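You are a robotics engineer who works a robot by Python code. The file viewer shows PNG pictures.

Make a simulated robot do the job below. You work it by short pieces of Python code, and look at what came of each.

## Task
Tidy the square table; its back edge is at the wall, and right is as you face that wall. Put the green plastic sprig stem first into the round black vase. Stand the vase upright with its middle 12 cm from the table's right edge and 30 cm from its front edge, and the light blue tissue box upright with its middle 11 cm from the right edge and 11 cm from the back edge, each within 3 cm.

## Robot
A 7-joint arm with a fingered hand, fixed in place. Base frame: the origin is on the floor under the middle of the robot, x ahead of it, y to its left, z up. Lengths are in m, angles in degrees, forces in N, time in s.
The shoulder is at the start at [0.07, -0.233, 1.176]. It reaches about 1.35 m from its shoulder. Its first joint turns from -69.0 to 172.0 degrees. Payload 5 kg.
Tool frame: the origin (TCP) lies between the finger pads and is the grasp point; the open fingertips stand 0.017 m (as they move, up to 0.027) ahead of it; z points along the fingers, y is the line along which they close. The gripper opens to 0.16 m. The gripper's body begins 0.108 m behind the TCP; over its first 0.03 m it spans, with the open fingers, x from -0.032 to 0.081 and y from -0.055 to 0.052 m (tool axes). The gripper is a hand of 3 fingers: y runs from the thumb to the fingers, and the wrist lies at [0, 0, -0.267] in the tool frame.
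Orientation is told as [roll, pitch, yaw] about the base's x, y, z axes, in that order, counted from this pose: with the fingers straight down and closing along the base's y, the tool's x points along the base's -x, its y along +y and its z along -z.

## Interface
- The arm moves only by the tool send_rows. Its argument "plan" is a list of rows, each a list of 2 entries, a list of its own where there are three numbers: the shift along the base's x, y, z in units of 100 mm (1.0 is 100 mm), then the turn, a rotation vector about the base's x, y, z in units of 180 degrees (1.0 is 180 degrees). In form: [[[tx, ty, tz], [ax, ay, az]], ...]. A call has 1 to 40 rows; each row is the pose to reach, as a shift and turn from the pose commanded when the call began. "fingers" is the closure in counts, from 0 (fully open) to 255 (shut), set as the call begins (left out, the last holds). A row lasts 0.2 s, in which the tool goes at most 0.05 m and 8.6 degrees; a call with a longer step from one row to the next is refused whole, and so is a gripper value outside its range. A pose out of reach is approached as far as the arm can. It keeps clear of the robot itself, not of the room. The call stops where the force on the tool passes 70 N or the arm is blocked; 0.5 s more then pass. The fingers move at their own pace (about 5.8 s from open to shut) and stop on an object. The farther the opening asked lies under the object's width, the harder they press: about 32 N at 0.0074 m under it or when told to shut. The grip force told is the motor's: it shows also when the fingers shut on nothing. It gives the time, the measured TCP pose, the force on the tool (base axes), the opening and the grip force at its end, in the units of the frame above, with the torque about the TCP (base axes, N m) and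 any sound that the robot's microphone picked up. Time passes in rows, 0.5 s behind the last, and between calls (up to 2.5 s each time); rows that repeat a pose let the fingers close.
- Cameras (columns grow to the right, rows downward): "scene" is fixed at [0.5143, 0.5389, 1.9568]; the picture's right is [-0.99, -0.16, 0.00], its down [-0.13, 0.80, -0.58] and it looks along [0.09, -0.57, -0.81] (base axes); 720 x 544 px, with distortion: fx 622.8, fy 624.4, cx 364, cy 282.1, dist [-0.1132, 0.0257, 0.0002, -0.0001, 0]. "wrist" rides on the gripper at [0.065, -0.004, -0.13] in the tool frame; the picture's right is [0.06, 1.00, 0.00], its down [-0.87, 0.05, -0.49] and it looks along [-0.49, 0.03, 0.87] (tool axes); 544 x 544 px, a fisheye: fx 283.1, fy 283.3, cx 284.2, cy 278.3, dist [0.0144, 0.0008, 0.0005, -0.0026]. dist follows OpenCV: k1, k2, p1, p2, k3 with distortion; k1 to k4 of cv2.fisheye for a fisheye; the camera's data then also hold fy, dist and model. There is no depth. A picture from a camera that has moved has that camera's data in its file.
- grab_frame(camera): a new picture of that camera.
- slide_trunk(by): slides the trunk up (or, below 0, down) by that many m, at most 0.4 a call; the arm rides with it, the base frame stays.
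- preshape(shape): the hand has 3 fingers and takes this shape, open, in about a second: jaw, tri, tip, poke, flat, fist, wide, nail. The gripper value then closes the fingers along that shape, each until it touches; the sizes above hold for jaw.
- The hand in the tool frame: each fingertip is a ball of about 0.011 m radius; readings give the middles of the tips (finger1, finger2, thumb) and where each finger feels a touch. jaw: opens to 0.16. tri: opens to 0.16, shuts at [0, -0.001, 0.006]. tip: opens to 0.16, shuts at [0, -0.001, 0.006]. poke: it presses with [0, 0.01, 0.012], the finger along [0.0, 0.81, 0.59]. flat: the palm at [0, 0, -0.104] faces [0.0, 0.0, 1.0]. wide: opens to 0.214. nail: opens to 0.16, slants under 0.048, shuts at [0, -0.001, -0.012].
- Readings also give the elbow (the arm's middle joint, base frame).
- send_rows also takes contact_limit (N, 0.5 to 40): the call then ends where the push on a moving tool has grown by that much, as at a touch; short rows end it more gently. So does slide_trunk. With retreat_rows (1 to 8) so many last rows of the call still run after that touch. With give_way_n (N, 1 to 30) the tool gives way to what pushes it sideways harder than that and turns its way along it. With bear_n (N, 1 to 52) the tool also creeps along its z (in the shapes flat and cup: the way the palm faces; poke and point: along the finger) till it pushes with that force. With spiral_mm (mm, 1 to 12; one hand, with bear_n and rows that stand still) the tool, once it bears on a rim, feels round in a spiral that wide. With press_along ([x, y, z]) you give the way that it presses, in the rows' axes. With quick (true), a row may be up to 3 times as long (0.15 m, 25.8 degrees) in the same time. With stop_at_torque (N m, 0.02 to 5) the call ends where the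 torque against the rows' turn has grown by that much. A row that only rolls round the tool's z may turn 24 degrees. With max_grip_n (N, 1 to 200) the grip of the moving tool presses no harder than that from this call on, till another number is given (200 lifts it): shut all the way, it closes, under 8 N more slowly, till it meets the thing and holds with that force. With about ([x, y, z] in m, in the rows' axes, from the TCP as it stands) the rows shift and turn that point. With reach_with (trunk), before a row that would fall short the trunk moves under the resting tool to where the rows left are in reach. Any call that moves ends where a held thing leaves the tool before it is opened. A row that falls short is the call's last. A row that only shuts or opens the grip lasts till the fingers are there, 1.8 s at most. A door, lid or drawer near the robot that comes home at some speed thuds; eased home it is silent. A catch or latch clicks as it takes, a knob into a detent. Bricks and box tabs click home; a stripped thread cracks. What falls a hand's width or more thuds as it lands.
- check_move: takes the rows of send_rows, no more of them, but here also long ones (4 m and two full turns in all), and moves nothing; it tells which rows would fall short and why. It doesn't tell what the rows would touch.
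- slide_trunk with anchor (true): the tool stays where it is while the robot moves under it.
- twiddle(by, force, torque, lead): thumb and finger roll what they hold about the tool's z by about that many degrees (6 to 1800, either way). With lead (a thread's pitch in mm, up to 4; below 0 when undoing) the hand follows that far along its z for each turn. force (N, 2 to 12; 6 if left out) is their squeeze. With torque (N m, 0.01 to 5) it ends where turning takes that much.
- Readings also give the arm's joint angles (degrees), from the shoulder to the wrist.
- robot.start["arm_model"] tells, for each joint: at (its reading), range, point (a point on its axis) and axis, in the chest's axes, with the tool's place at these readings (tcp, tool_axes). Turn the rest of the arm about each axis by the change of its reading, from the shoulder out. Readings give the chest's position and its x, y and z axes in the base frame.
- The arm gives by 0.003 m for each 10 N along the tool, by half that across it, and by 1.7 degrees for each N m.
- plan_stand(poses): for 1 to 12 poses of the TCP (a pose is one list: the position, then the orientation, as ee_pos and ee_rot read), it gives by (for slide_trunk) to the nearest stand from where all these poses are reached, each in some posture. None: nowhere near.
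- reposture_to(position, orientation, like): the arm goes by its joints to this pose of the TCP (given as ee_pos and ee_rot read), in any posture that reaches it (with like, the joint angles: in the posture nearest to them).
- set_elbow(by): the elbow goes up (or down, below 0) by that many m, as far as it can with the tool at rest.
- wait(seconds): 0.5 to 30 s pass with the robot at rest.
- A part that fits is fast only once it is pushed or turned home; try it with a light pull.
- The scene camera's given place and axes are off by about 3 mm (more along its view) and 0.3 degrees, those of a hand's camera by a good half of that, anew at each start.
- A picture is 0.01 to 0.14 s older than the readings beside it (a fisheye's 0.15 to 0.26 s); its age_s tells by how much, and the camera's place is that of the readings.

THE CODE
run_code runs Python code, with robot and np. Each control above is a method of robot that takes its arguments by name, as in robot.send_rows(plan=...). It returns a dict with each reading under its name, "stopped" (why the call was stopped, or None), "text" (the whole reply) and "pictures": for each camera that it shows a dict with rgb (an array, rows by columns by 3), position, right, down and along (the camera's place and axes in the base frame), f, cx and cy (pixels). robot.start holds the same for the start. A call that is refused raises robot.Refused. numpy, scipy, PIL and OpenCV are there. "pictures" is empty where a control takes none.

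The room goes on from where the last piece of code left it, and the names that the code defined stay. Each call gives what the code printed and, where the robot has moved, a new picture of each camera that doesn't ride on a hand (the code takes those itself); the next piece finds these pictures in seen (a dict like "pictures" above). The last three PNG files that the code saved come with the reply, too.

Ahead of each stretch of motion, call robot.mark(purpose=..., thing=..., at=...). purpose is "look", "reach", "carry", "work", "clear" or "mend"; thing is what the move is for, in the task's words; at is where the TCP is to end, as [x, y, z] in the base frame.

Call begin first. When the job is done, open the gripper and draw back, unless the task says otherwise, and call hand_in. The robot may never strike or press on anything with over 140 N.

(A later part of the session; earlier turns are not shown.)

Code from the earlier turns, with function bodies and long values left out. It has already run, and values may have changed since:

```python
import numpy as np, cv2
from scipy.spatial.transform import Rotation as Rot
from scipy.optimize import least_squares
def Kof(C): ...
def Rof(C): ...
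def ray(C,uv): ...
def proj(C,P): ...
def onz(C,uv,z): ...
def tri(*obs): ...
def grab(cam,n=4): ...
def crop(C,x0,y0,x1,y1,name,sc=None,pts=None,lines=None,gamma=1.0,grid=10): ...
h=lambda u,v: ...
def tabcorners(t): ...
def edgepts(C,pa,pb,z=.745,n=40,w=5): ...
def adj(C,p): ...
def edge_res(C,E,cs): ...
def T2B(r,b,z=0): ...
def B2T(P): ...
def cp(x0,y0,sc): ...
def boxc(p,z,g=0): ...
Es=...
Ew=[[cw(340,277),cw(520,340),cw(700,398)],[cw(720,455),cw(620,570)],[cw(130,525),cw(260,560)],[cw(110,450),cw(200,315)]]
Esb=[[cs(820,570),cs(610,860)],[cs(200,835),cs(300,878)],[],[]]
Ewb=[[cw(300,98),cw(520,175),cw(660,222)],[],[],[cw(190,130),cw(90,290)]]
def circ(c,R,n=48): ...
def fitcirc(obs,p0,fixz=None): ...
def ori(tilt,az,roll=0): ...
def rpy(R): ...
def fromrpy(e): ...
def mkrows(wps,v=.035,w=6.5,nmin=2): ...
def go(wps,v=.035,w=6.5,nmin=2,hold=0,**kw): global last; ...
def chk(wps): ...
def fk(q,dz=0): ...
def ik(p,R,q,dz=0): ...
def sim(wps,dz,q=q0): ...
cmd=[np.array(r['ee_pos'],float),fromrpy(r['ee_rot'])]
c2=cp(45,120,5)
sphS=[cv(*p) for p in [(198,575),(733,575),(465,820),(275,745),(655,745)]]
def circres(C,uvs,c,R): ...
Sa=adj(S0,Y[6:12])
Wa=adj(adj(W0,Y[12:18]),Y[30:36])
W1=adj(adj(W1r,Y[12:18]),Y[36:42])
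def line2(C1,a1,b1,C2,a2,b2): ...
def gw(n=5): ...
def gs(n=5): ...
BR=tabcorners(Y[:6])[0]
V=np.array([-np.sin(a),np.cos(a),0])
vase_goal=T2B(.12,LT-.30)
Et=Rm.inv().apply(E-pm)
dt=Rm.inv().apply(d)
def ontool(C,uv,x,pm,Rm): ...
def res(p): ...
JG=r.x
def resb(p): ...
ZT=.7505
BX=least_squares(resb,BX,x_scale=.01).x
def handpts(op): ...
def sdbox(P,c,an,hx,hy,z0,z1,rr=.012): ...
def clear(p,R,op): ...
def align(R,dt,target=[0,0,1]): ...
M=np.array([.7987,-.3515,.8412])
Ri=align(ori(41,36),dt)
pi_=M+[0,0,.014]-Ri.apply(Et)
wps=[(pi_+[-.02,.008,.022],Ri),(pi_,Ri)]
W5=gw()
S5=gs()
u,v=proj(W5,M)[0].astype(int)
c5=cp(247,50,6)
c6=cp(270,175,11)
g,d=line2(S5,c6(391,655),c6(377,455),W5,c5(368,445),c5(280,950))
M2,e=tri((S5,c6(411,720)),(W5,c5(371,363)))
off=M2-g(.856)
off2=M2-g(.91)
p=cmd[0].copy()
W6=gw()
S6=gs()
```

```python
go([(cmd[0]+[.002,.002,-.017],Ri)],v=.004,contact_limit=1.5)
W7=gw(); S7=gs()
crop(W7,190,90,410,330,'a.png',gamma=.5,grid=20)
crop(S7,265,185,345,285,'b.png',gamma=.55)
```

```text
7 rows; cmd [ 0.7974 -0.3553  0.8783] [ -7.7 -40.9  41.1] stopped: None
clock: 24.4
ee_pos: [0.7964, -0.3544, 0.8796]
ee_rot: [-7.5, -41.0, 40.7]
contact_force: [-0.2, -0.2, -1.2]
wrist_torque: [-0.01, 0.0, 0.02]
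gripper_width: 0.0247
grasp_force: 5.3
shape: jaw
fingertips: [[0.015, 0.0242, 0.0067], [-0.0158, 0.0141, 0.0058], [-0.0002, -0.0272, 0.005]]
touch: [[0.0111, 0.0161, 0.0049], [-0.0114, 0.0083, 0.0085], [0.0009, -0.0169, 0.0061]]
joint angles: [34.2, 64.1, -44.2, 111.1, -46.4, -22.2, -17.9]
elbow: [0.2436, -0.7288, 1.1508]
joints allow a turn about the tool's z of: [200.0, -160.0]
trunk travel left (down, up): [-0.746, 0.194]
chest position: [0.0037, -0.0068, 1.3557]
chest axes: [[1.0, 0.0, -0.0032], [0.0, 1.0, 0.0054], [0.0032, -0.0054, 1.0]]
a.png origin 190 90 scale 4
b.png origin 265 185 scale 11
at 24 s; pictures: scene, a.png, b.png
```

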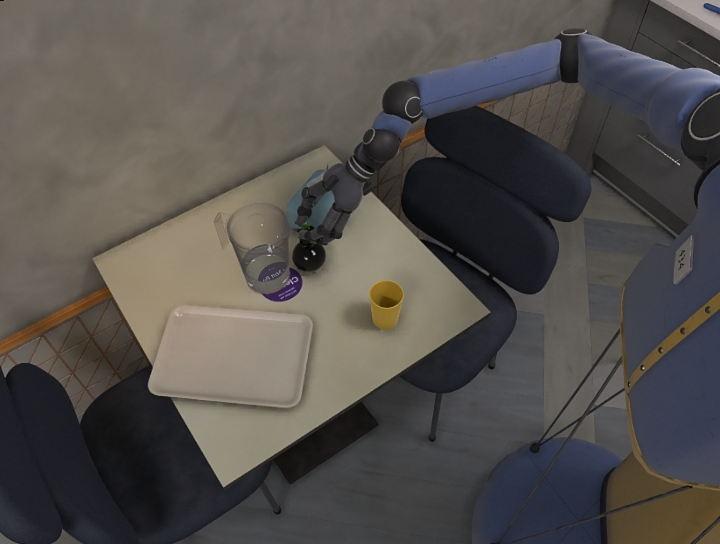

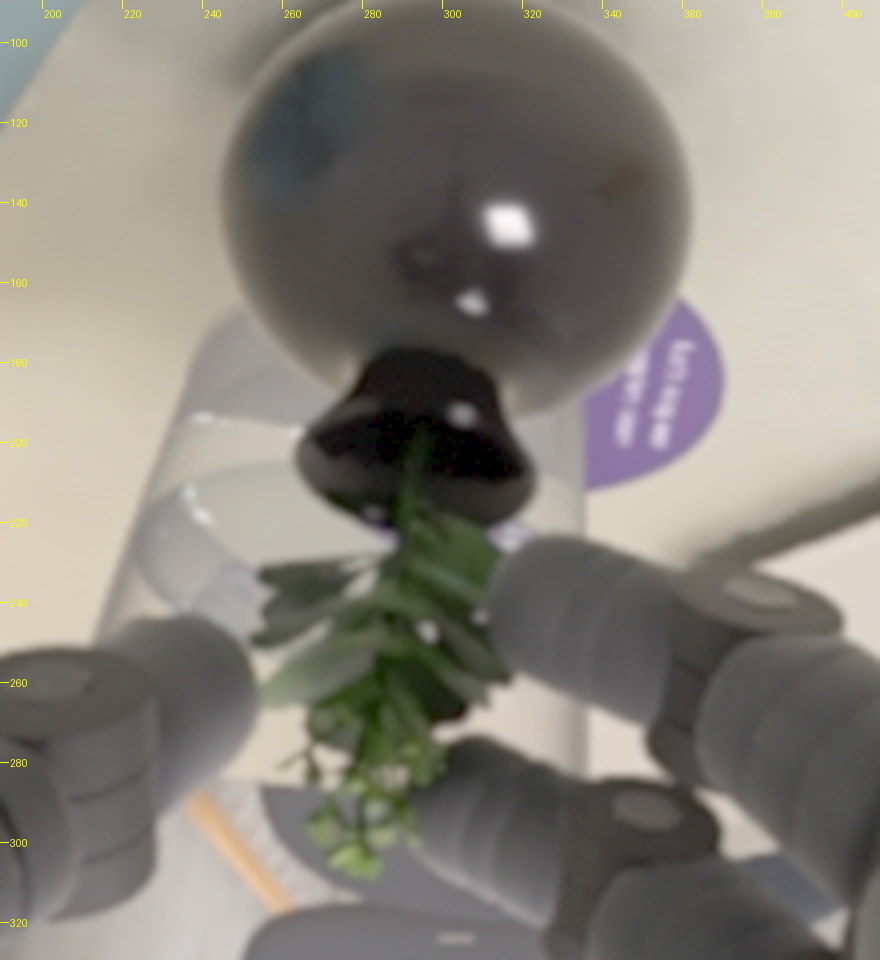

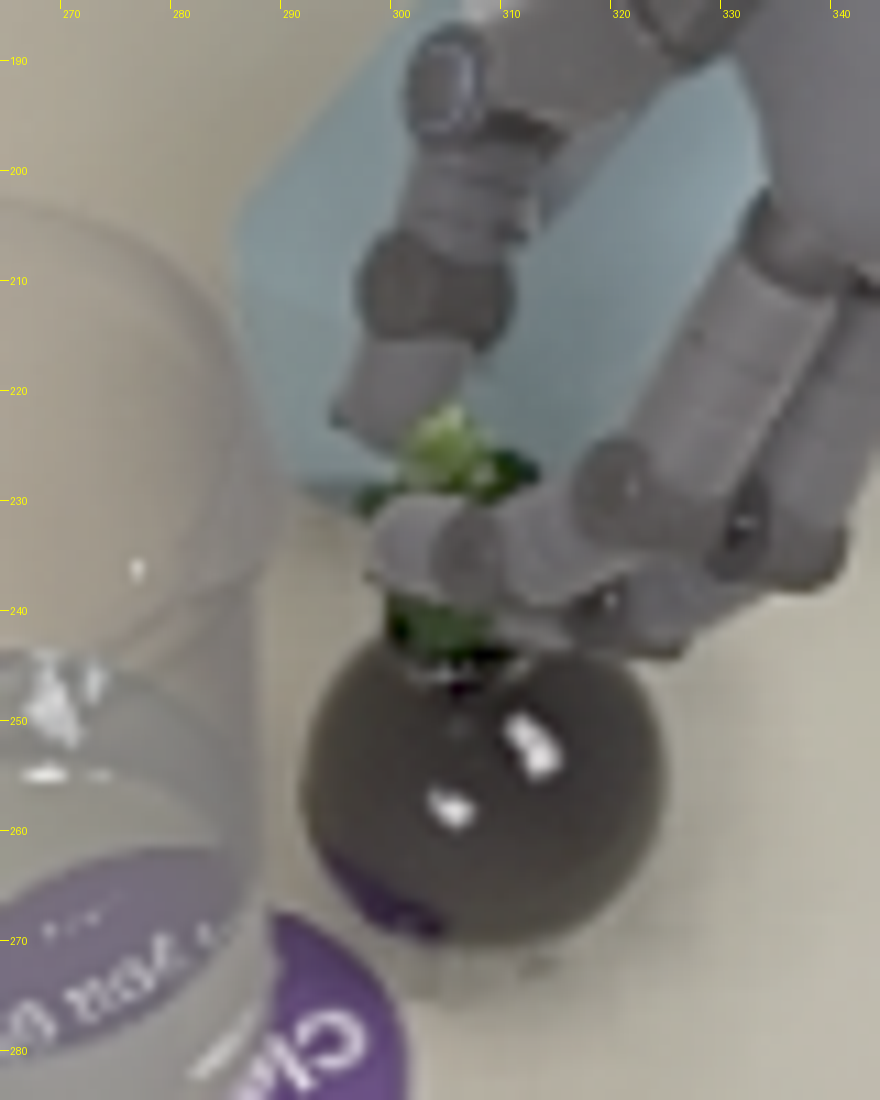

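```python
c7=cp(190,70,4)
sil=[(W6,[c7(*p) for p in [(247,235),(300,100),(465,33),(630,108),(688,255),(640,380),(560,432),(290,360)]]),(Sa,sphS),(W1,[c2(*p) for p in [(176,225),(329,80),(482,225),(350,374),(220,330),(440,335)]])]
def res(p):
    out=[]
    for C,uvs in sil:
        for uv in uvs:
            s=np.array([p[3],p[3],p[4]]); o=(C['position']-p[:3])/s; d=ray(C,uv)/s; d/=np.linalg.norm(d); out.append((np.linalg.norm(np.cross(o,d))-1)*p[3])
    return np.array(out)
r=least_squares(res,[.7987,-.351,.784,.04,.037],x_scale=.01); VS=r.x; print(VS,(r.fun*1000).round(1))
crop(W5,60,0,380,150,'a.png',gamma=.8,grid=20,lines=[np.linspace(boxc(BX,BX[5])[i],boxc(BX,BX[5])[(i+1)%4],20) for i in range(4)])
vc=np.array([.7985,-.3513,.785])
def clear2(p,R,op):
    c=clear(p,R,op); H=handpts(op); P=R.apply(H[:,:3])+p
    A=np.c_[np.tile(vc[:2],(len(P),1)),np.clip(P[:,2],.84,.875)]
    c['sprig']=round(float((np.linalg.norm(P-A,axis=1)-.026-H[:,3]).min()),3); return c
out=[]
for tl in range(20,71,5):
  for az in range(-40,100,5):
    for ro in range(-40,41,10):
      R=ori(tl,az,ro); c=clear2(vc-R.apply([0,0,.005]),R,.094); out.append((min(min(v for k,v in c.items() if k!='table'),c['table']+.003),tl,az,ro,round(np.degrees((R*Ri.inv()).magnitude())),c))
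out.sort(key=lambda o:(-o[0],o[4]))
for o in out[:25]: print(o)
print()
for o in [o for o in out if abs(o[3])<=10][:10]: print(o)
```

```text
[ 0.7979 -0.3512  0.7858  0.0407  0.0344] [-0.2  1.1  1.9  0.7 -0.   0.7  0.5 -0.1  0.1 -1.4 -0.4 -0.1 -0.9 -1.1 -0.4 -0.7  0.2 -0.7  0.7]
a.png origin 60 0 scale 3
(0.014, 30, 60, 0, 27, {'jug': 0.025, 'spout': 0.081, 'box': 0.014, 'tissue': 0.016, 'table': 0.014, 'wall': 0.25, 'sprig': 0.015})
(0.012, 30, 45, -10, 20, {'jug': 0.031, 'spout': 0.079, 'box': 0.013, 'tissue': 0.033, 'table': 0.009, 'wall': 0.257, 'sprig': 0.015})
(0.012, 30, 50, -10, 24, {'jug': 0.026, 'spout': 0.08, 'box': 0.017, 'tissue': 0.028, 'table': 0.009, 'wall': 0.255, 'sprig': 0.015})
(0.012, 30, 55, -10, 29, {'jug': 0.021, 'spout': 0.08, 'box': 0.021, 'tissue': 0.023, 'table': 0.009, 'wall': 0.254, 'sprig': 0.015})
(0.012, 30, 65, 0, 31, {'jug': 0.02, 'spout': 0.081, 'box': 0.018, 'tissue': 0.012, 'table': 0.014, 'wall': 0.248, 'sprig': 0.015})
(0.012, 30, 60, -10, 34, {'jug': 0.016, 'spout': 0.079, 'box': 0.02, 'tissue': 0.019, 'table': 0.009, 'wall': 0.253, 'sprig': 0.015})
(0.011, 30, 65, -10, 38, {'jug': 0.011, 'spout': 0.078, 'box': 0.019, 'tissue': 0.011, 'table': 0.009, 'wall': 0.248, 'sprig': 0.015})
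(0.01, 30, 55, 0, 22, {'jug': 0.03, 'spout': 0.081, 'box': 0.01, 'tissue': 0.021, 'table': 0.014, 'wall': 0.251, 'sprig': 0.015})
(0.01, 35, 50, -10, 23, {'jug': 0.026, 'spout': 0.091, 'box': 0.012, 'tissue': 0.025, 'table': 0.007, 'wall': 0.255, 'sprig': 0.022})
(0.01, 35, 55, -10, 27, {'jug': 0.021, 'spout': 0.092, 'box': 0.014, 'tissue': 0.019, 'table': 0.007, 'wall': 0.253, 'sprig': 0.022})
(0.009, 30, 40, -10, 16, {'jug': 0.036, 'spout': 0.078, 'box': 0.009, 'tissue': 0.034, 'table': 0.009, 'wall': 0.259, 'sprig': 0.015})
(0.009, 35, 60, -10, 32, {'jug': 0.016, 'spout': 0.091, 'box': 0.009, 'tissue': 0.013, 'table': 0.007, 'wall': 0.252, 'sprig': 0.022})
(0.009, 30, 70, 0, 36, {'jug': 0.015, 'spout': 0.081, 'box': 0.017, 'tissue': 0.009, 'table': 0.014, 'wall': 0.236, 'sprig': 0.015})
(0.008, 30, 25, -20, 14, {'jug': 0.041, 'spout': 0.074, 'box': 0.01, 'tissue': 0.036, 'table': 0.005, 'wall': 0.268, 'sprig': 0.014})
(0.008, 30, 30, -20, 16, {'jug': 0.036, 'spout': 0.075, 'box': 0.013, 'tissue': 0.038, 'table': 0.005, 'wall': 0.265, 'sprig': 0.014})
(0.008, 25, 20, -20, 18, {'jug': 0.046, 'spout': 0.061, 'box': 0.01, 'tissue': 0.037, 'table': 0.007, 'wall': 0.269, 'sprig': 0.008})
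(0.008, 25, 25, -20, 18, {'jug': 0.041, 'spout': 0.062, 'box': 0.013, 'tissue': 0.039, 'table': 0.007, 'wall': 0.266, 'sprig': 0.008})
(0.008, 25, 35, -10, 18, {'jug': 0.04, 'spout': 0.065, 'box': 0.01, 'tissue': 0.035, 'table': 0.011, 'wall': 0.261, 'sprig': 0.008})
(0.008, 35, 45, -10, 18, {'jug': 0.031, 'spout': 0.091, 'box': 0.008, 'tissue': 0.032, 'table': 0.007, 'wall': 0.257, 'sprig': 0.022})
(0.008, 25, 30, -20, 20, {'jug': 0.036, 'spout': 0.064, 'box': 0.017, 'tissue': 0.041, 'table': 0.007, 'wall': 0.264, 'sprig': 0.008})
(0.008, 25, 40, -10, 20, {'jug': 0.036, 'spout': 0.067, 'box': 0.013, 'tissue': 0.038, 'table': 0.011, 'wall': 0.259, 'sprig': 0.008})
(0.008, 30, 35, -20, 20, {'jug': 0.032, 'spout': 0.077, 'box': 0.017, 'tissue': 0.04, 'table': 0.005, 'wall': 0.263, 'sprig': 0.014})
(0.008, 25, 50, 0, 22, {'jug': 0.035, 'spout': 0.068, 'box': 0.01, 'tissue': 0.03, 'table': 0.015, 'wall': 0.254, 'sprig': 0.008})
(0.008, 25, 35, -20, 23, {'jug': 0.031, 'spout': 0.065, 'box': 0.02, 'tissue': 0.044, 'table': 0.007, 'wall': 0.262, 'sprig': 0.008})
(0.008, 25, 45, -10, 23, {'jug': 0.031, 'spout': 0.068, 'box': 0.018, 'tissue': 0.036, 'table': 0.011, 'wall': 0.257, 'sprig': 0.008})

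(0.014, 30, 60, 0, 27, {'jug': 0.025, 'spout': 0.081, 'box': 0.014, 'tissue': 0.016, 'table': 0.014, 'wall': 0.25, 'sprig': 0.015})
(0.012, 30, 45, -10, 20, {'jug': 0.031, 'spout': 0.079, 'box': 0.013, 'tissue': 0.033, 'table': 0.009, 'wall': 0.257, 'sprig': 0.015})
(0.012, 30, 50, -10, 24, {'jug': 0.026, 'spout': 0.08, 'box': 0.017, 'tissue': 0.028, 'table': 0.009, 'wall': 0.255, 'sprig': 0.015})
(0.012, 30, 55, -10, 29, {'jug': 0.021, 'spout': 0.08, 'box': 0.021, 'tissue': 0.023, 'table': 0.009, 'wall': 0.254, 'sprig': 0.015})
(0.012, 30, 65, 0, 31, {'jug': 0.02, 'spout': 0.081, 'box': 0.018, 'tissue': 0.012, 'table': 0.014, 'wall': 0.248, 'sprig': 0.015})
(0.012, 30, 60, -10, 34, {'jug': 0.016, 'spout': 0.079, 'box': 0.02, 'tissue': 0.019, 'table': 0.009, 'wall': 0.253, 'sprig': 0.015})
(0.011, 30, 65, -10, 38, {'jug': 0.011, 'spout': 0.078, 'box': 0.019, 'tissue': 0.011, 'table': 0.009, 'wall': 0.248, 'sprig': 0.015})
(0.01, 30, 55, 0, 22, {'jug': 0.03, 'spout': 0.081, 'box': 0.01, 'tissue': 0.021, 'table': 0.014, 'wall': 0.251, 'sprig': 0.015})
(0.01, 35, 50, -10, 23, {'jug': 0.026, 'spout': 0.091, 'box': 0.012, 'tissue': 0.025, 'table': 0.007, 'wall': 0.255, 'sprig': 0.022})
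(0.01, 35, 55, -10, 27, {'jug': 0.021, 'spout': 0.092, 'box': 0.014, 'tissue': 0.019, 'table': 0.007, 'wall': 0.253, 'sprig': 0.022})
at 24 s; pictures: a.png
```

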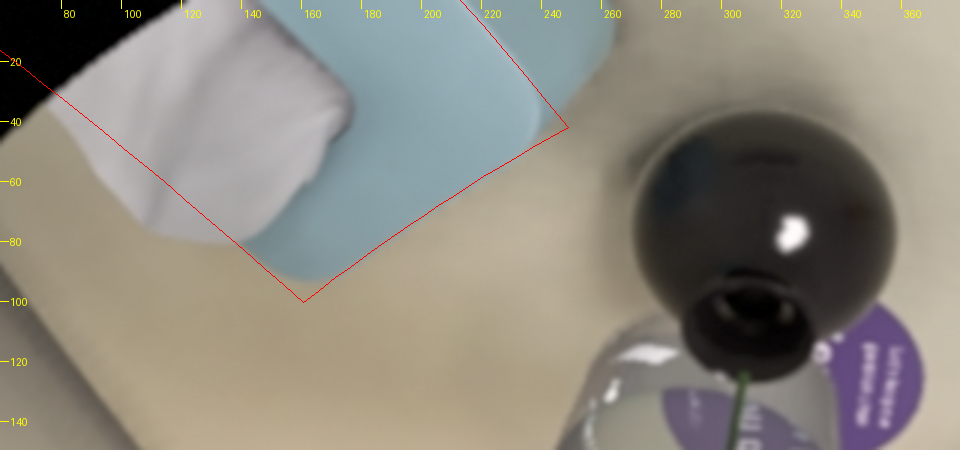

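```python
vc=np.array([.7983,-.3513,.783]); Rv=ori(30,54,-4); pv=vc-Rv.apply([0,0,.0055])
mid=pv+[-.004,-.003,.05]
def pathchk(wps,ops,**k):
    rows=mkrows(wps,**k)
    for i,(t,a) in enumerate(rows):
        op=np.interp(i,[0,len(rows)-1],ops); p=cmd[0]+np.array(t)/10; print(p,round(op,3),clear2(p,Rot.from_rotvec(np.array(a)*np.pi)*cmd[1],op))
pathchk([(mid,Rv),(pv,Rv)],[.098,.098],v=.015,w=5)
robot.mark(purpose='clear',thing='green plastic sprig',at=cmd[0].round(3).tolist())
r=robot.send_rows(plan=[[[0,0,0],[0,0,0]]],fingers=160); print(r['text'])
W8=gw(); S8=gs()
crop(W8,170,90,430,330,'a.png',gamma=.5,grid=20)
crop(S8,265,185,345,285,'b.png',gamma=.55)
```

```text
[ 0.7969 -0.3555  0.8773] 0.098 {'jug': 0.042, 'spout': 0.044, 'box': 0.051, 'tissue': 0.034, 'table': 0.095, 'wall': 0.265, 'sprig': 0.019}
[ 0.7961 -0.3557  0.8751] 0.098 {'jug': 0.04, 'spout': 0.048, 'box': 0.05, 'tissue': 0.034, 'table': 0.093, 'wall': 0.262, 'sprig': 0.02}
[ 0.795  -0.356   0.8708] 0.098 {'jug': 0.037, 'spout': 0.054, 'box': 0.048, 'tissue': 0.033, 'table': 0.09, 'wall': 0.259, 'sprig': 0.021}
[ 0.7941 -0.3563  0.8652] 0.098 {'jug': 0.034, 'spout': 0.059, 'box': 0.046, 'tissue': 0.033, 'table': 0.085, 'wall': 0.257, 'sprig': 0.022}
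[ 0.7933 -0.3564  0.8574] 0.098 {'jug': 0.031, 'spout': 0.065, 'box': 0.044, 'tissue': 0.033, 'table': 0.079, 'wall': 0.255, 'sprig': 0.021}
[ 0.7927 -0.3565  0.8446] 0.098 {'jug': 0.029, 'spout': 0.074, 'box': 0.039, 'tissue': 0.033, 'table': 0.067, 'wall': 0.253, 'sprig': 0.02}
[ 0.7928 -0.3564  0.8303] 0.098 {'jug': 0.029, 'spout': 0.079, 'box': 0.031, 'tissue': 0.032, 'table': 0.053, 'wall': 0.253, 'sprig': 0.02}
[ 0.7938 -0.3556  0.8161] 0.098 {'jug': 0.029, 'spout': 0.081, 'box': 0.024, 'tissue': 0.032, 'table': 0.039, 'wall': 0.253, 'sprig': 0.02}
[ 0.7951 -0.3546  0.8019] 0.098 {'jug': 0.029, 'spout': 0.081, 'box': 0.018, 'tissue': 0.026, 'table': 0.025, 'wall': 0.253, 'sprig': 0.022}
[ 0.7961 -0.3539  0.7925] 0.098 {'jug': 0.028, 'spout': 0.081, 'box': 0.014, 'tissue': 0.023, 'table': 0.015, 'wall': 0.253, 'sprig': 0.017}
[ 0.7967 -0.3535  0.7878] 0.098 {'jug': 0.028, 'spout': 0.081, 'box': 0.012, 'tissue': 0.022, 'table': 0.01, 'wall': 0.252, 'sprig': 0.014}
clock: 25.8
ee_pos: [0.7964, -0.3545, 0.8797]
ee_rot: [-7.5, -41.0, 40.7]
contact_force: [0.0, -0.2, -0.6]
mean force: [-0.25, 0.24, 0.19]
wrist_torque: [-0.01, 0.0, 0.02]
gripper_width: 0.0595
grasp_force: 0.2
shape: jaw
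fingertips: [[0.0147, 0.0394, 0.0073], [-0.0151, 0.0401, 0.0057], [0.0001, -0.0422, 0.0046]]
joint angles: [34.2, 64.1, -44.2, 111.1, -46.4, -22.2, -17.9]
elbow: [0.2436, -0.7288, 1.1508]
joints allow a turn about the tool's z of: [200.0, -160.0]
trunk travel left (down, up): [-0.746, 0.194]
chest position: [0.0038, -0.0068, 1.3557]
chest axes: [[1.0, 0.0, -0.0032], [0.0, 1.0, 0.0054], [0.0032, -0.0054, 1.0]]
a.png origin 170 90 scale 4
b.png origin 265 185 scale 11
at 26 s; pictures: scene, a.png, b.png
```

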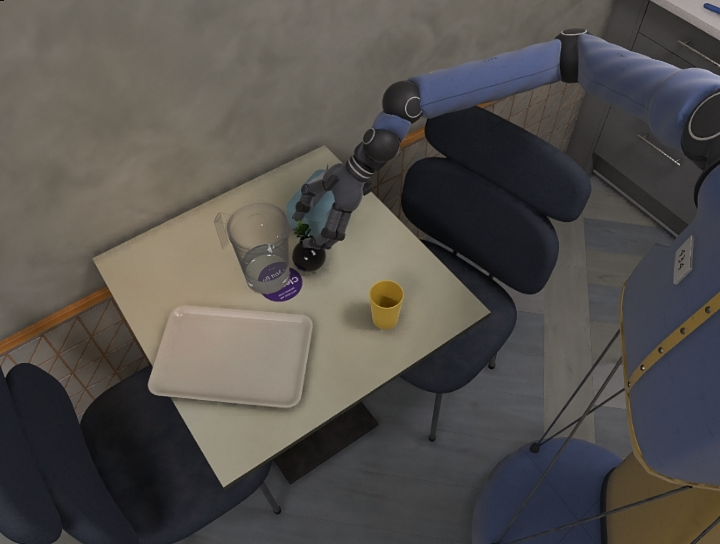

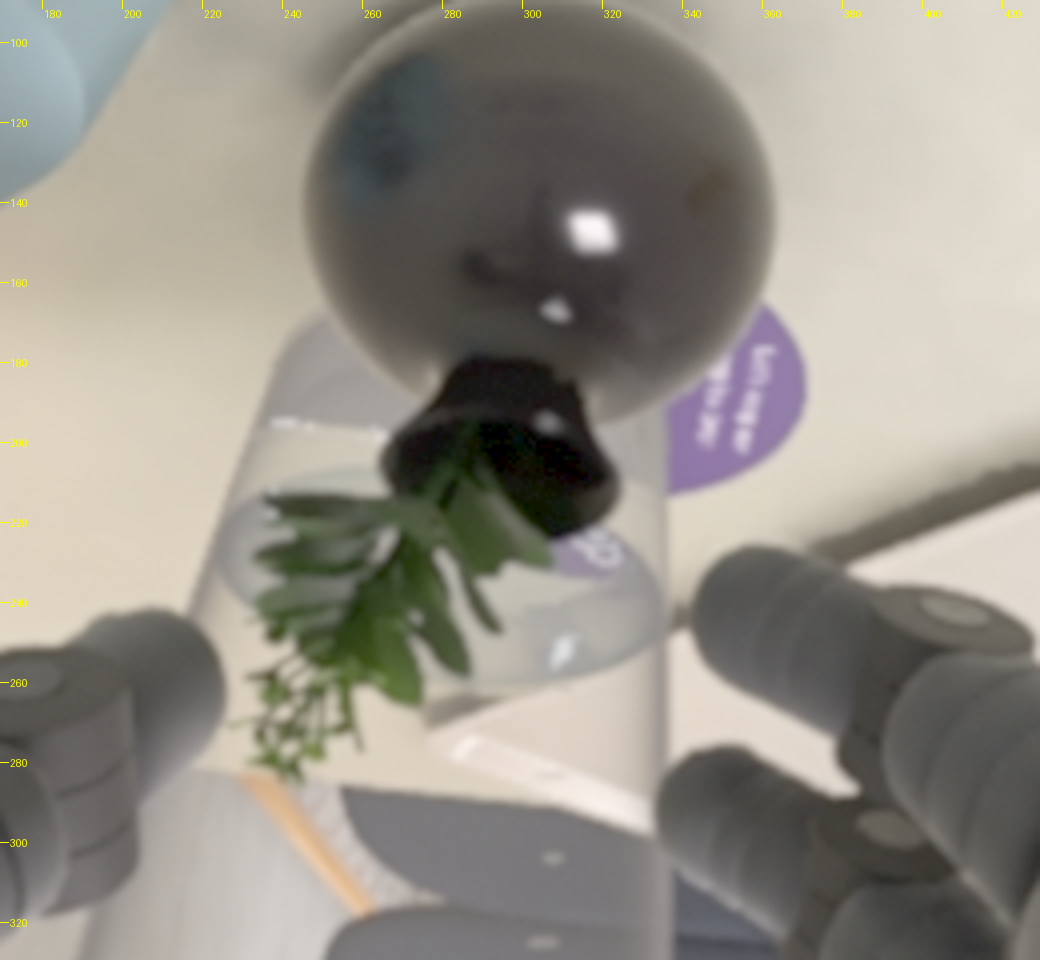

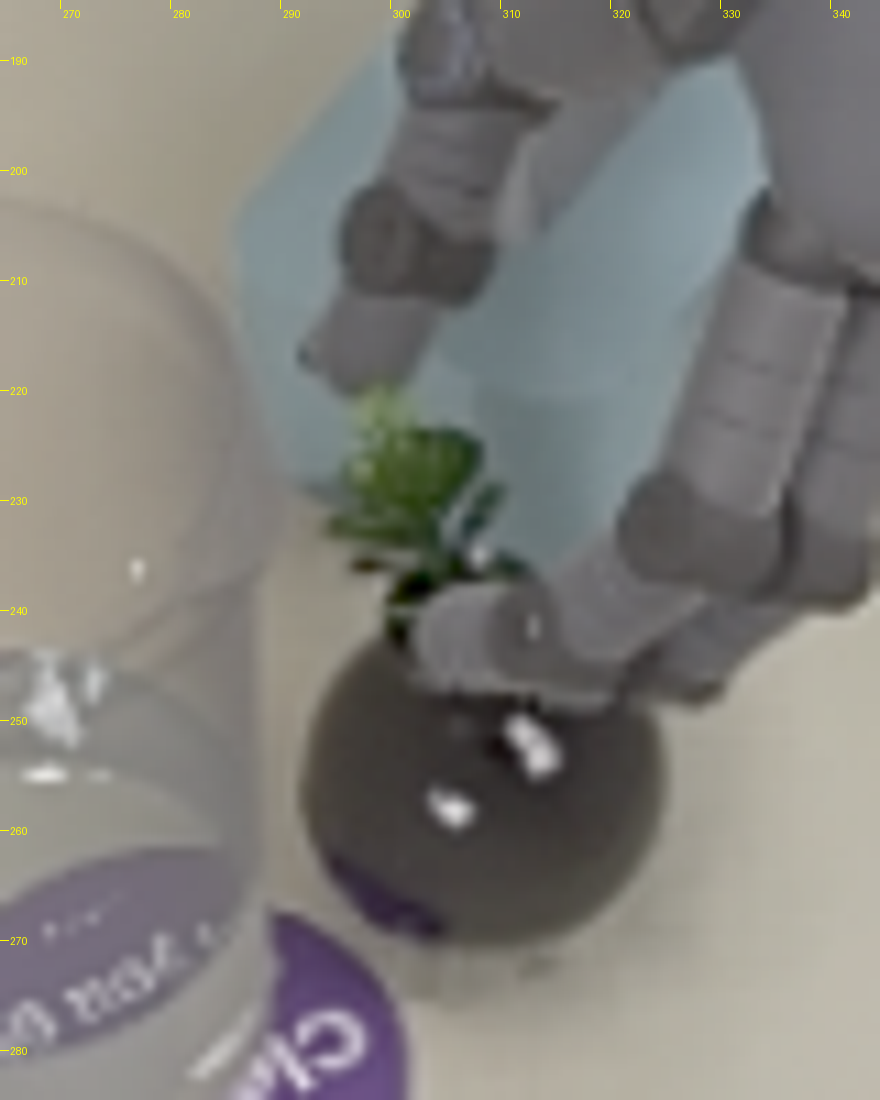

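```python
robot.mark(purpose='reach',thing='round black vase',at=pv.round(3).tolist())
go([(mid,Rv),(pv+[.0008,0,-.0005],Rv)],v=.012,w=5,fingers=96,contact_limit=4)
W9=gw(); S9=gs()
crop(W9,0,0,544,544,'w.png',gamma=.6,grid=50)
crop(S9,255,175,365,295,'b.png',gamma=.55)
```

```text
12 rows; cmd [ 0.7975 -0.3535  0.7873] [ -2.3 -29.9  58.6] stopped: None
clock: 30.3
ee_pos: [0.7971, -0.3544, 0.7875]
ee_rot: [-1.9, -29.9, 58.6]
contact_force: [0.3, -0.8, -0.2]
wrist_torque: [-0.01, 0.01, 0.02]
gripper_width: 0.0983
grasp_force: 0.1
shape: jaw
fingertips: [[0.0151, 0.0599, 0.0072], [-0.0153, 0.0597, 0.0062], [0.0004, -0.061, 0.0048]]
joint angles: [41.7, 56.8, -50.3, 95.0, -61.5, -9.5, -37.2]
elbow: [0.3094, -0.6871, 1.1255]
joints allow a turn about the tool's z of: [220.0, -140.0]
trunk travel left (down, up): [-0.746, 0.194]
chest position: [0.0041, -0.007, 1.3575]
chest axes: [[1.0, 0.0, -0.0038], [0.0, 1.0, 0.0053], [0.0038, -0.0053, 1.0]]
w.png origin 0 0 scale 2
b.png origin 255 175 scale 9
at 30 s; pictures: scene, w.png, b.png
```

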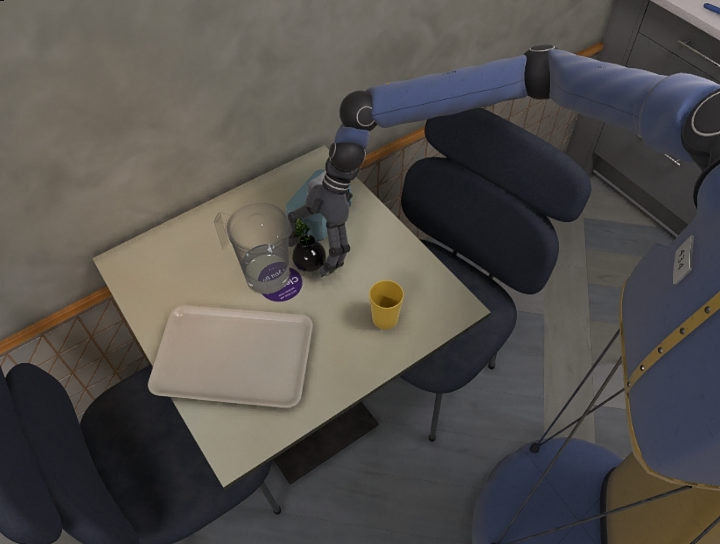

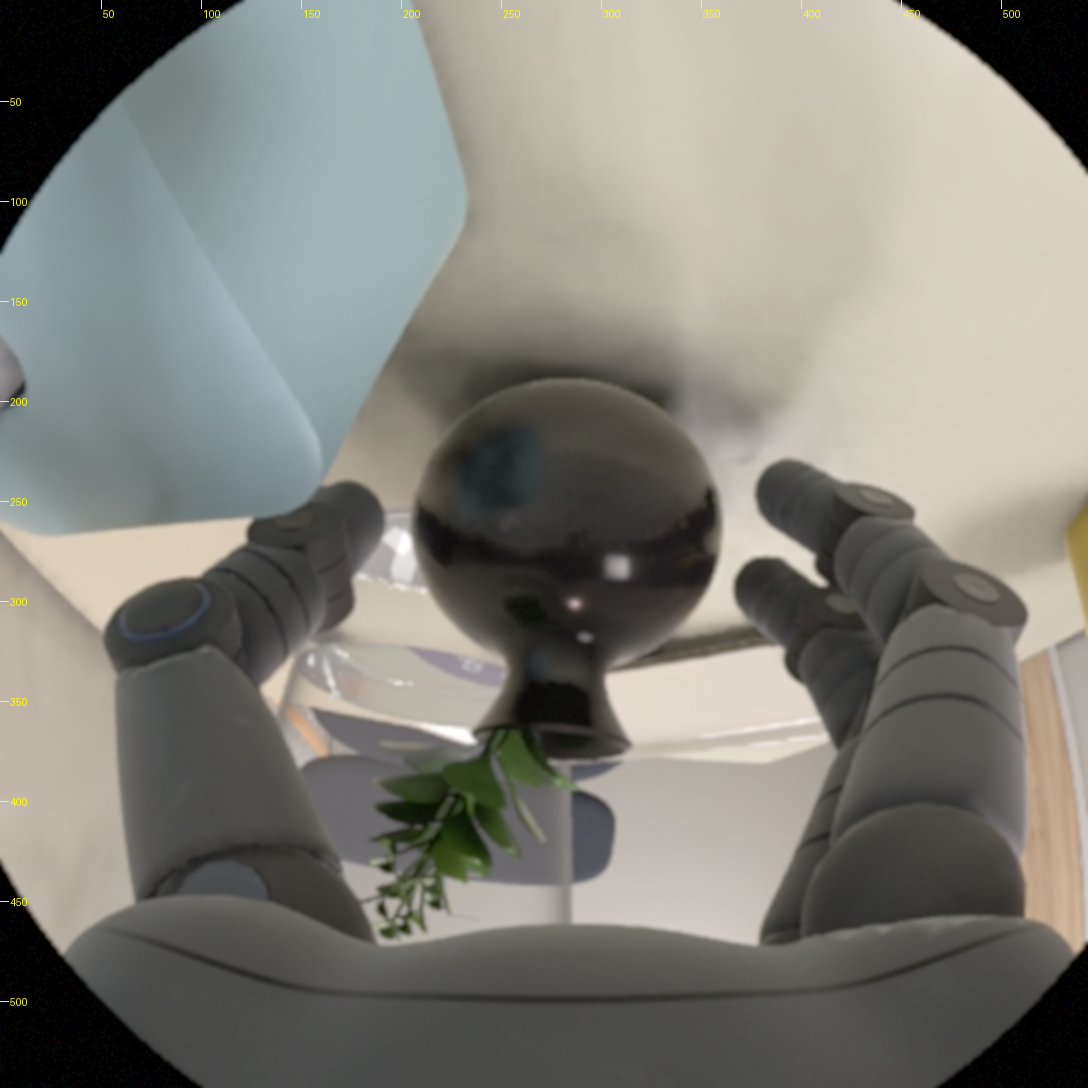

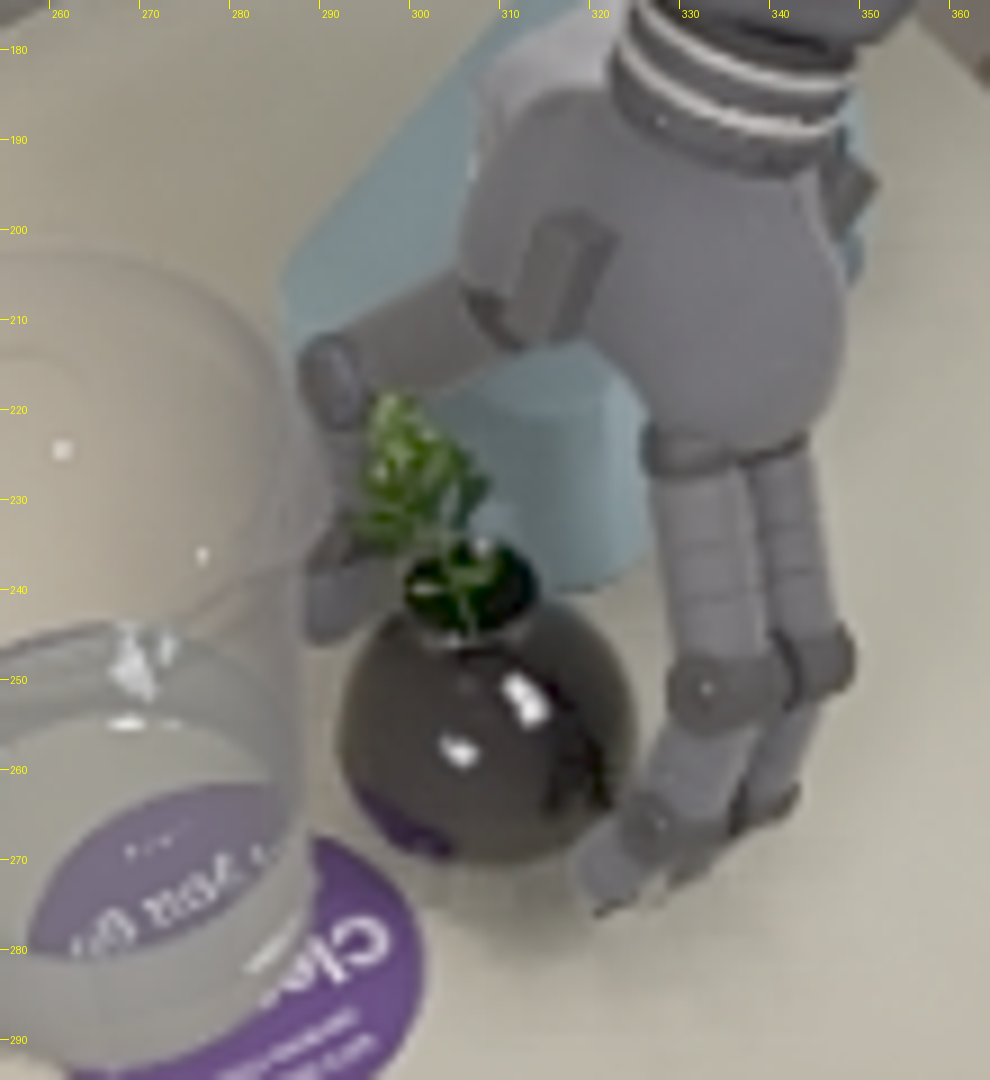

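```python
r=robot.send_rows(plan=[[[0,0,0],[0,0,0]]],fingers=255,max_grip_n=14); print(r['text'])
dv=np.r_[vase_goal[:2]-vc[:2],0]; p=cmd[0].copy(); pend=p+dv
wps=[(p+[-.018,-.003,.03],Rv),(p+[-.08,-.018,.042],Rv),(pend+[.006,.003,.03],Rv),(pend+[0,0,.01],Rv)]
pathchk(wps,[.08,.08],v=.016)
print(robot.check_move(plan=mkrows(wps,v=.016))['text'])
W10=gw(); crop(W10,0,0,544,544,'w.png',gamma=.6,grid=50)
```

```text
clock: 32.2
ee_pos: [0.7963, -0.3534, 0.7875]
ee_rot: [-1.9, -29.9, 58.6]
contact_force: [1.5, 0.7, -0.2]
mean force: [0.03, -0.16, 0.09]
wrist_torque: [0.03, 0.04, -0.02]
gripper_width: 0.0715
grasp_force: 13.9
shape: jaw
fingertips: [[0.0153, 0.0457, 0.0075], [-0.0154, 0.0461, 0.0049], [-0.0004, -0.0486, 0.0046]]
touch: [[0.012, 0.0375, 0.0066], [-0.0137, 0.0376, 0.0078], [-0.0021, -0.0402, 0.0043]]
joint angles: [41.7, 56.8, -50.3, 95.0, -61.5, -9.5, -37.2]
elbow: [0.305, -0.6855, 1.1253]
joints allow a turn about the tool's z of: [220.0, -140.0]
trunk travel left (down, up): [-0.746, 0.194]
chest position: [0.0041, -0.0071, 1.3575]
chest axes: [[1.0, 0.0, -0.0038], [0.0, 1.0, 0.0053], [0.0038, -0.0053, 1.0]]
[ 0.7958 -0.3537  0.792 ] 0.08 {'jug': 0.028, 'spout': 0.081, 'box': 0.014, 'tissue': 0.023, 'table': 0.015, 'wall': 0.253, 'sprig': 0.017}
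[ 0.792  -0.3543  0.8012] 0.08 {'jug': 0.03, 'spout': 0.082, 'box': 0.018, 'tissue': 0.028, 'table': 0.024, 'wall': 0.255, 'sprig': 0.014}
[ 0.784  -0.3557  0.8138] 0.08 {'jug': 0.034, 'spout': 0.087, 'box': 0.021, 'tissue': 0.034, 'table': 0.037, 'wall': 0.26, 'sprig': 0.008}
[ 0.771  -0.3581  0.8207] 0.08 {'jug': 0.044, 'spout': 0.096, 'box': 0.019, 'tissue': 0.032, 'table': 0.044, 'wall': 0.268, 'sprig': 0.003}
[ 0.7568 -0.361   0.8246] 0.08 {'jug': 0.056, 'spout': 0.104, 'box': 0.016, 'tissue': 0.033, 'table': 0.048, 'wall': 0.276, 'sprig': 0.001}
[ 0.7424 -0.3644  0.8273] 0.08 {'jug': 0.068, 'spout': 0.11, 'box': 0.016, 'tissue': 0.038, 'table': 0.05, 'wall': 0.283, 'sprig': 0.005}
[ 0.7279 -0.3682  0.8289] 0.08 {'jug': 0.082, 'spout': 0.117, 'box': 0.02, 'tissue': 0.044, 'table': 0.052, 'wall': 0.291, 'sprig': 0.013}
[ 0.7137 -0.373   0.8292] 0.08 {'jug': 0.096, 'spout': 0.127, 'box': 0.026, 'tissue': 0.053, 'table': 0.052, 'wall': 0.298, 'sprig': 0.025}
[ 0.7002 -0.3797  0.8285] 0.08 {'jug': 0.111, 'spout': 0.139, 'box': 0.033, 'tissue': 0.061, 'table': 0.052, 'wall': 0.302, 'sprig': 0.039}
[ 0.6874 -0.3875  0.827 ] 0.08 {'jug': 0.126, 'spout': 0.152, 'box': 0.042, 'tissue': 0.07, 'table': 0.05, 'wall': 0.306, 'sprig': 0.054}
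[ 0.6751 -0.3957  0.8247] 0.08 {'jug': 0.141, 'spout': 0.166, 'box': 0.05, 'tissue': 0.079, 'table': 0.048, 'wall': 0.309, 'sprig': 0.068}
[ 0.6631 -0.404   0.821 ] 0.08 {'jug': 0.155, 'spout': 0.18, 'box': 0.058, 'tissue': 0.087, 'table': 0.044, 'wall': 0.311, 'sprig': 0.083}
[ 0.6536 -0.4096  0.8119] 0.08 {'jug': 0.167, 'spout': 0.193, 'box': 0.065, 'tissue': 0.094, 'table': 0.035, 'wall': 0.314, 'sprig': 0.096}
[ 0.6512 -0.4107  0.8022] 0.08 {'jug': 0.17, 'spout': 0.199, 'box': 0.064, 'tissue': 0.096, 'table': 0.025, 'wall': 0.315, 'sprig': 0.101}
[ 0.6504 -0.4111  0.7973] 0.08 {'jug': 0.172, 'spout': 0.202, 'box': 0.063, 'tissue': 0.097, 'table': 0.02, 'wall': 0.315, 'sprig': 0.103}
every row is in reach
fingertips at the last pose, as now bent (base frame): [[0.606, -0.395, 0.783], [0.618, -0.372, 0.799], [0.691, -0.435, 0.796]]
w.png origin 0 0 scale 2
at 32 s; pictures: scene, w.png
```

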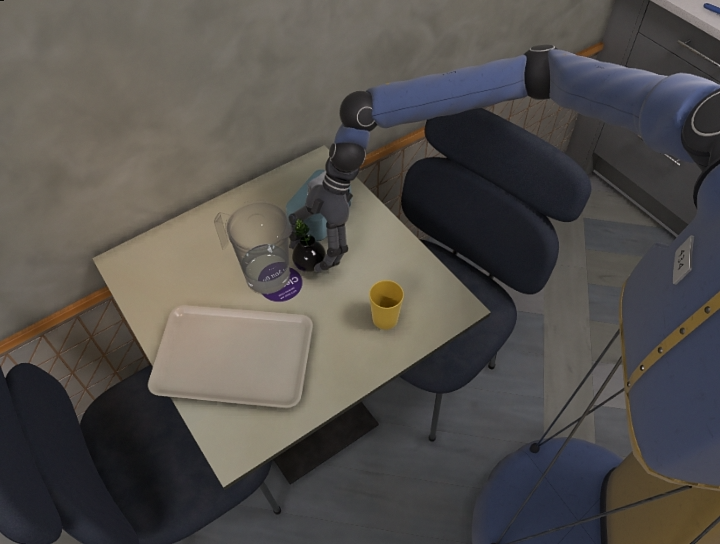

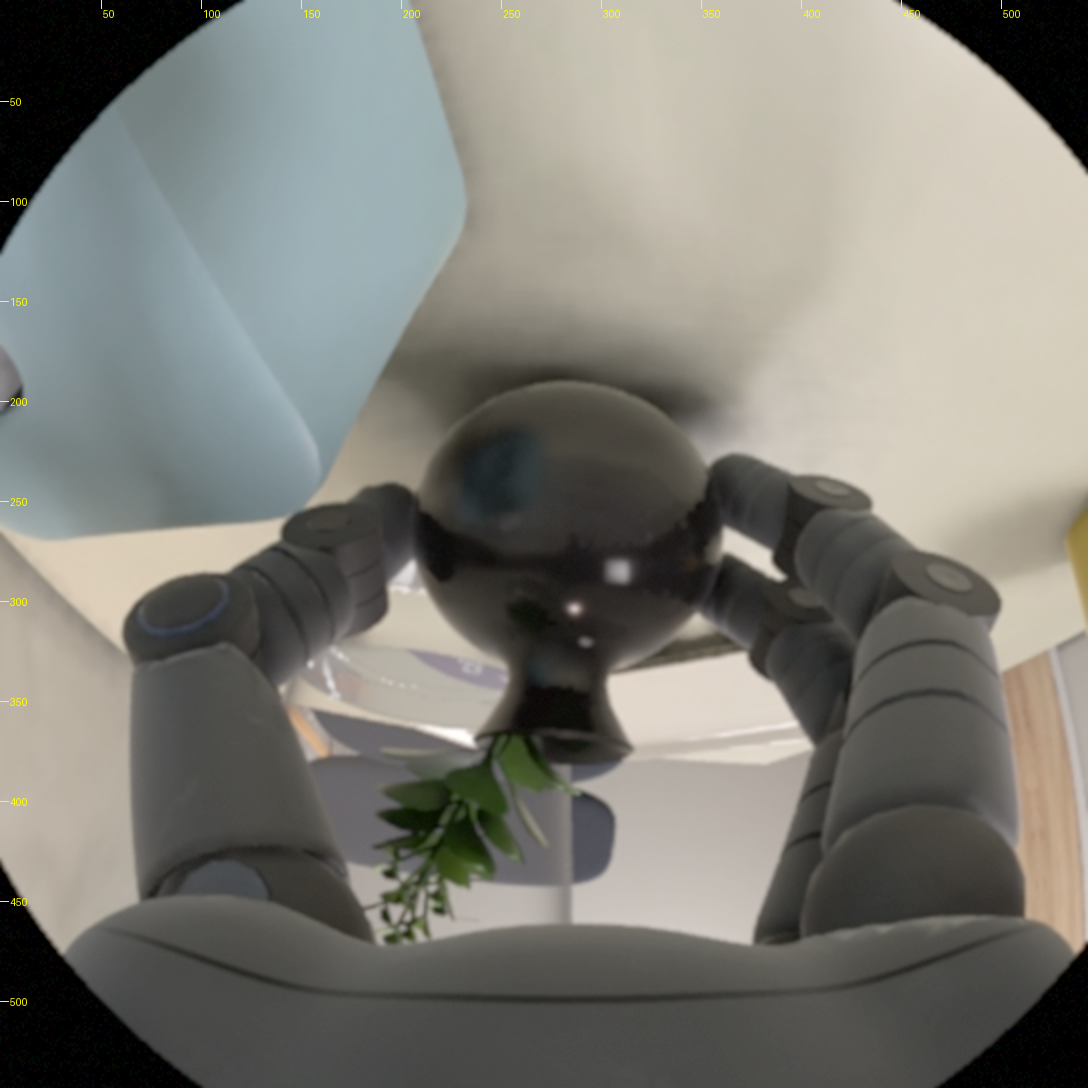

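```python
robot.mark(purpose='carry',thing='round black vase',at=pend.round(3).tolist())
go(wps,v=.016)
W11=gw(); S11=gs(); crop(W11,0,0,544,544,'w.png',gamma=.6,grid=50,pts=[vase_goal+[0,0,.044],vase_goal+[0,0,.1005]])
```

```text
15 rows; cmd [ 0.6504 -0.4111  0.7973] [ -2.3 -29.9  58.6] stopped: None
clock: 35.5
ee_pos: [0.6509, -0.4113, 0.7973]
ee_rot: [-1.9, -29.9, 58.6]
contact_force: [1.3, 0.6, -1.2]
wrist_torque: [-0.03, 0.03, -0.01]
gripper_width: 0.0701
grasp_force: 14.1
shape: jaw
fingertips: [[0.0143, 0.0445, 0.0059], [-0.0155, 0.0454, 0.0063], [0.0, -0.048, 0.0051]]
touch: [[0.0116, 0.0355, 0.0054], [-0.0133, 0.0376, 0.0068], [-0.0023, -0.0408, 0.0039]]
joint angles: [28.8, 73.2, -47.8, 111.5, -51.6, -6.2, -34.4]
elbow: [0.1813, -0.7648, 1.2045]
joints allow a turn about the tool's z of: [210.0, -140.0]
trunk travel left (down, up): [-0.746, 0.194]
chest position: [0.0019, -0.0084, 1.3573]
chest axes: [[1.0, 0.0, -0.0029], [0.0001, 1.0, 0.0059], [0.0029, -0.0059, 1.0]]
w.png origin 0 0 scale 2
at 36 s; pictures: scene, w.png
```

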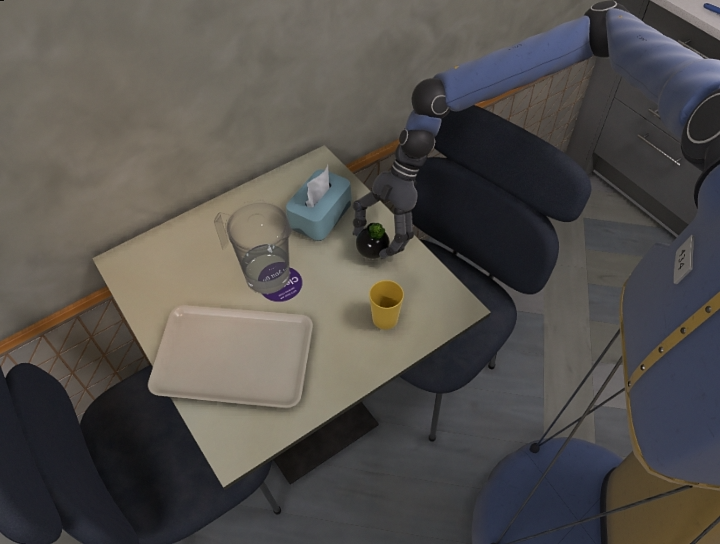

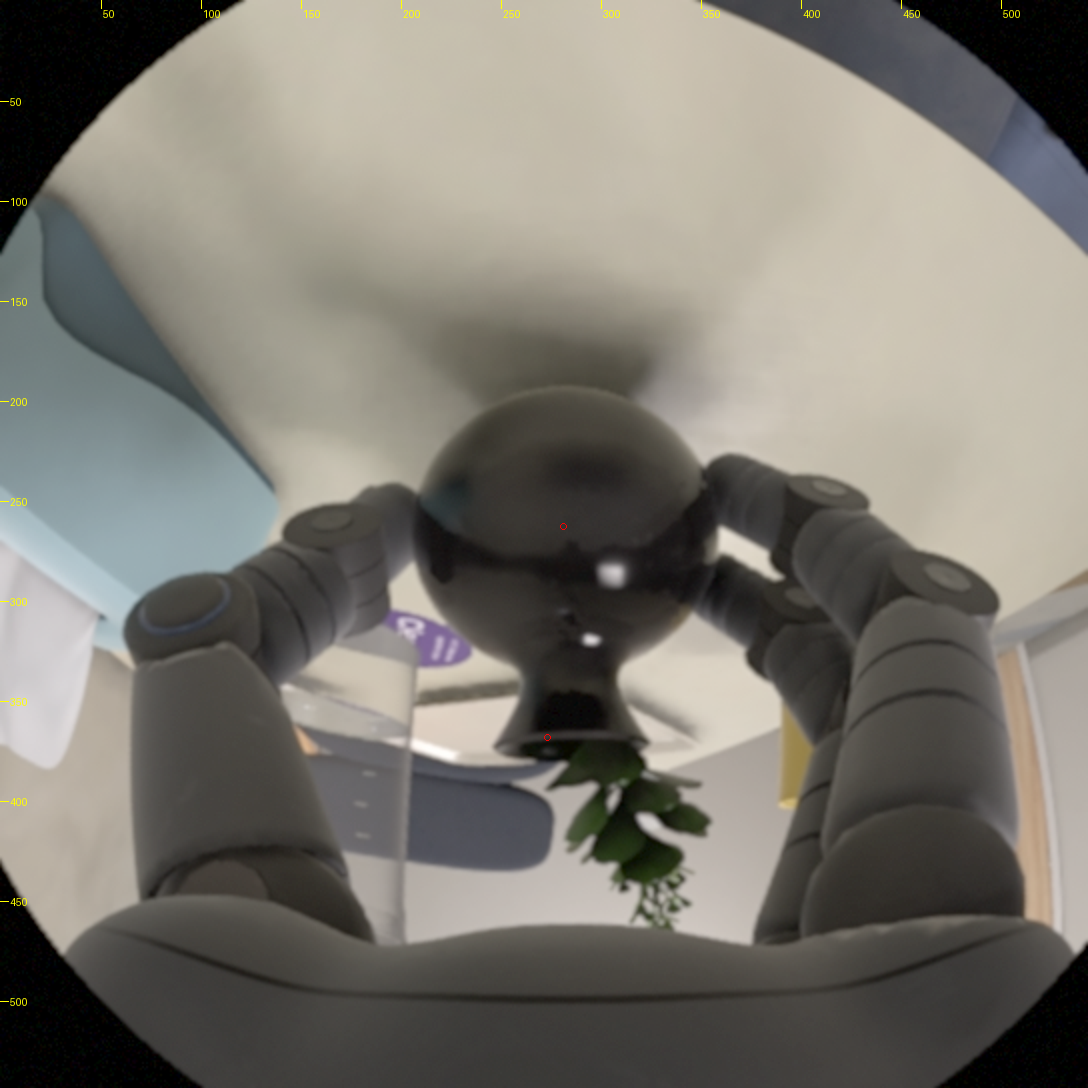

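```python
crop(W11,190,180,380,400,'a.png',gamma=.55,grid=20)
crop(W10,190,180,380,400,'c.png',gamma=.55,grid=20)
crop(S11,340,205,410,275,'b.png',gamma=.5,pts=[vase_goal+[0,0,.044],vase_goal+[0,0,.1005]],lines=[circ(vase_goal+[0,0,.1005],.0173)])
```

```text
a.png origin 190 180 scale 5
c.png origin 190 180 scale 5
b.png origin 340 205 scale 15
at 36 s; pictures: a.png, c.png, b.png
```

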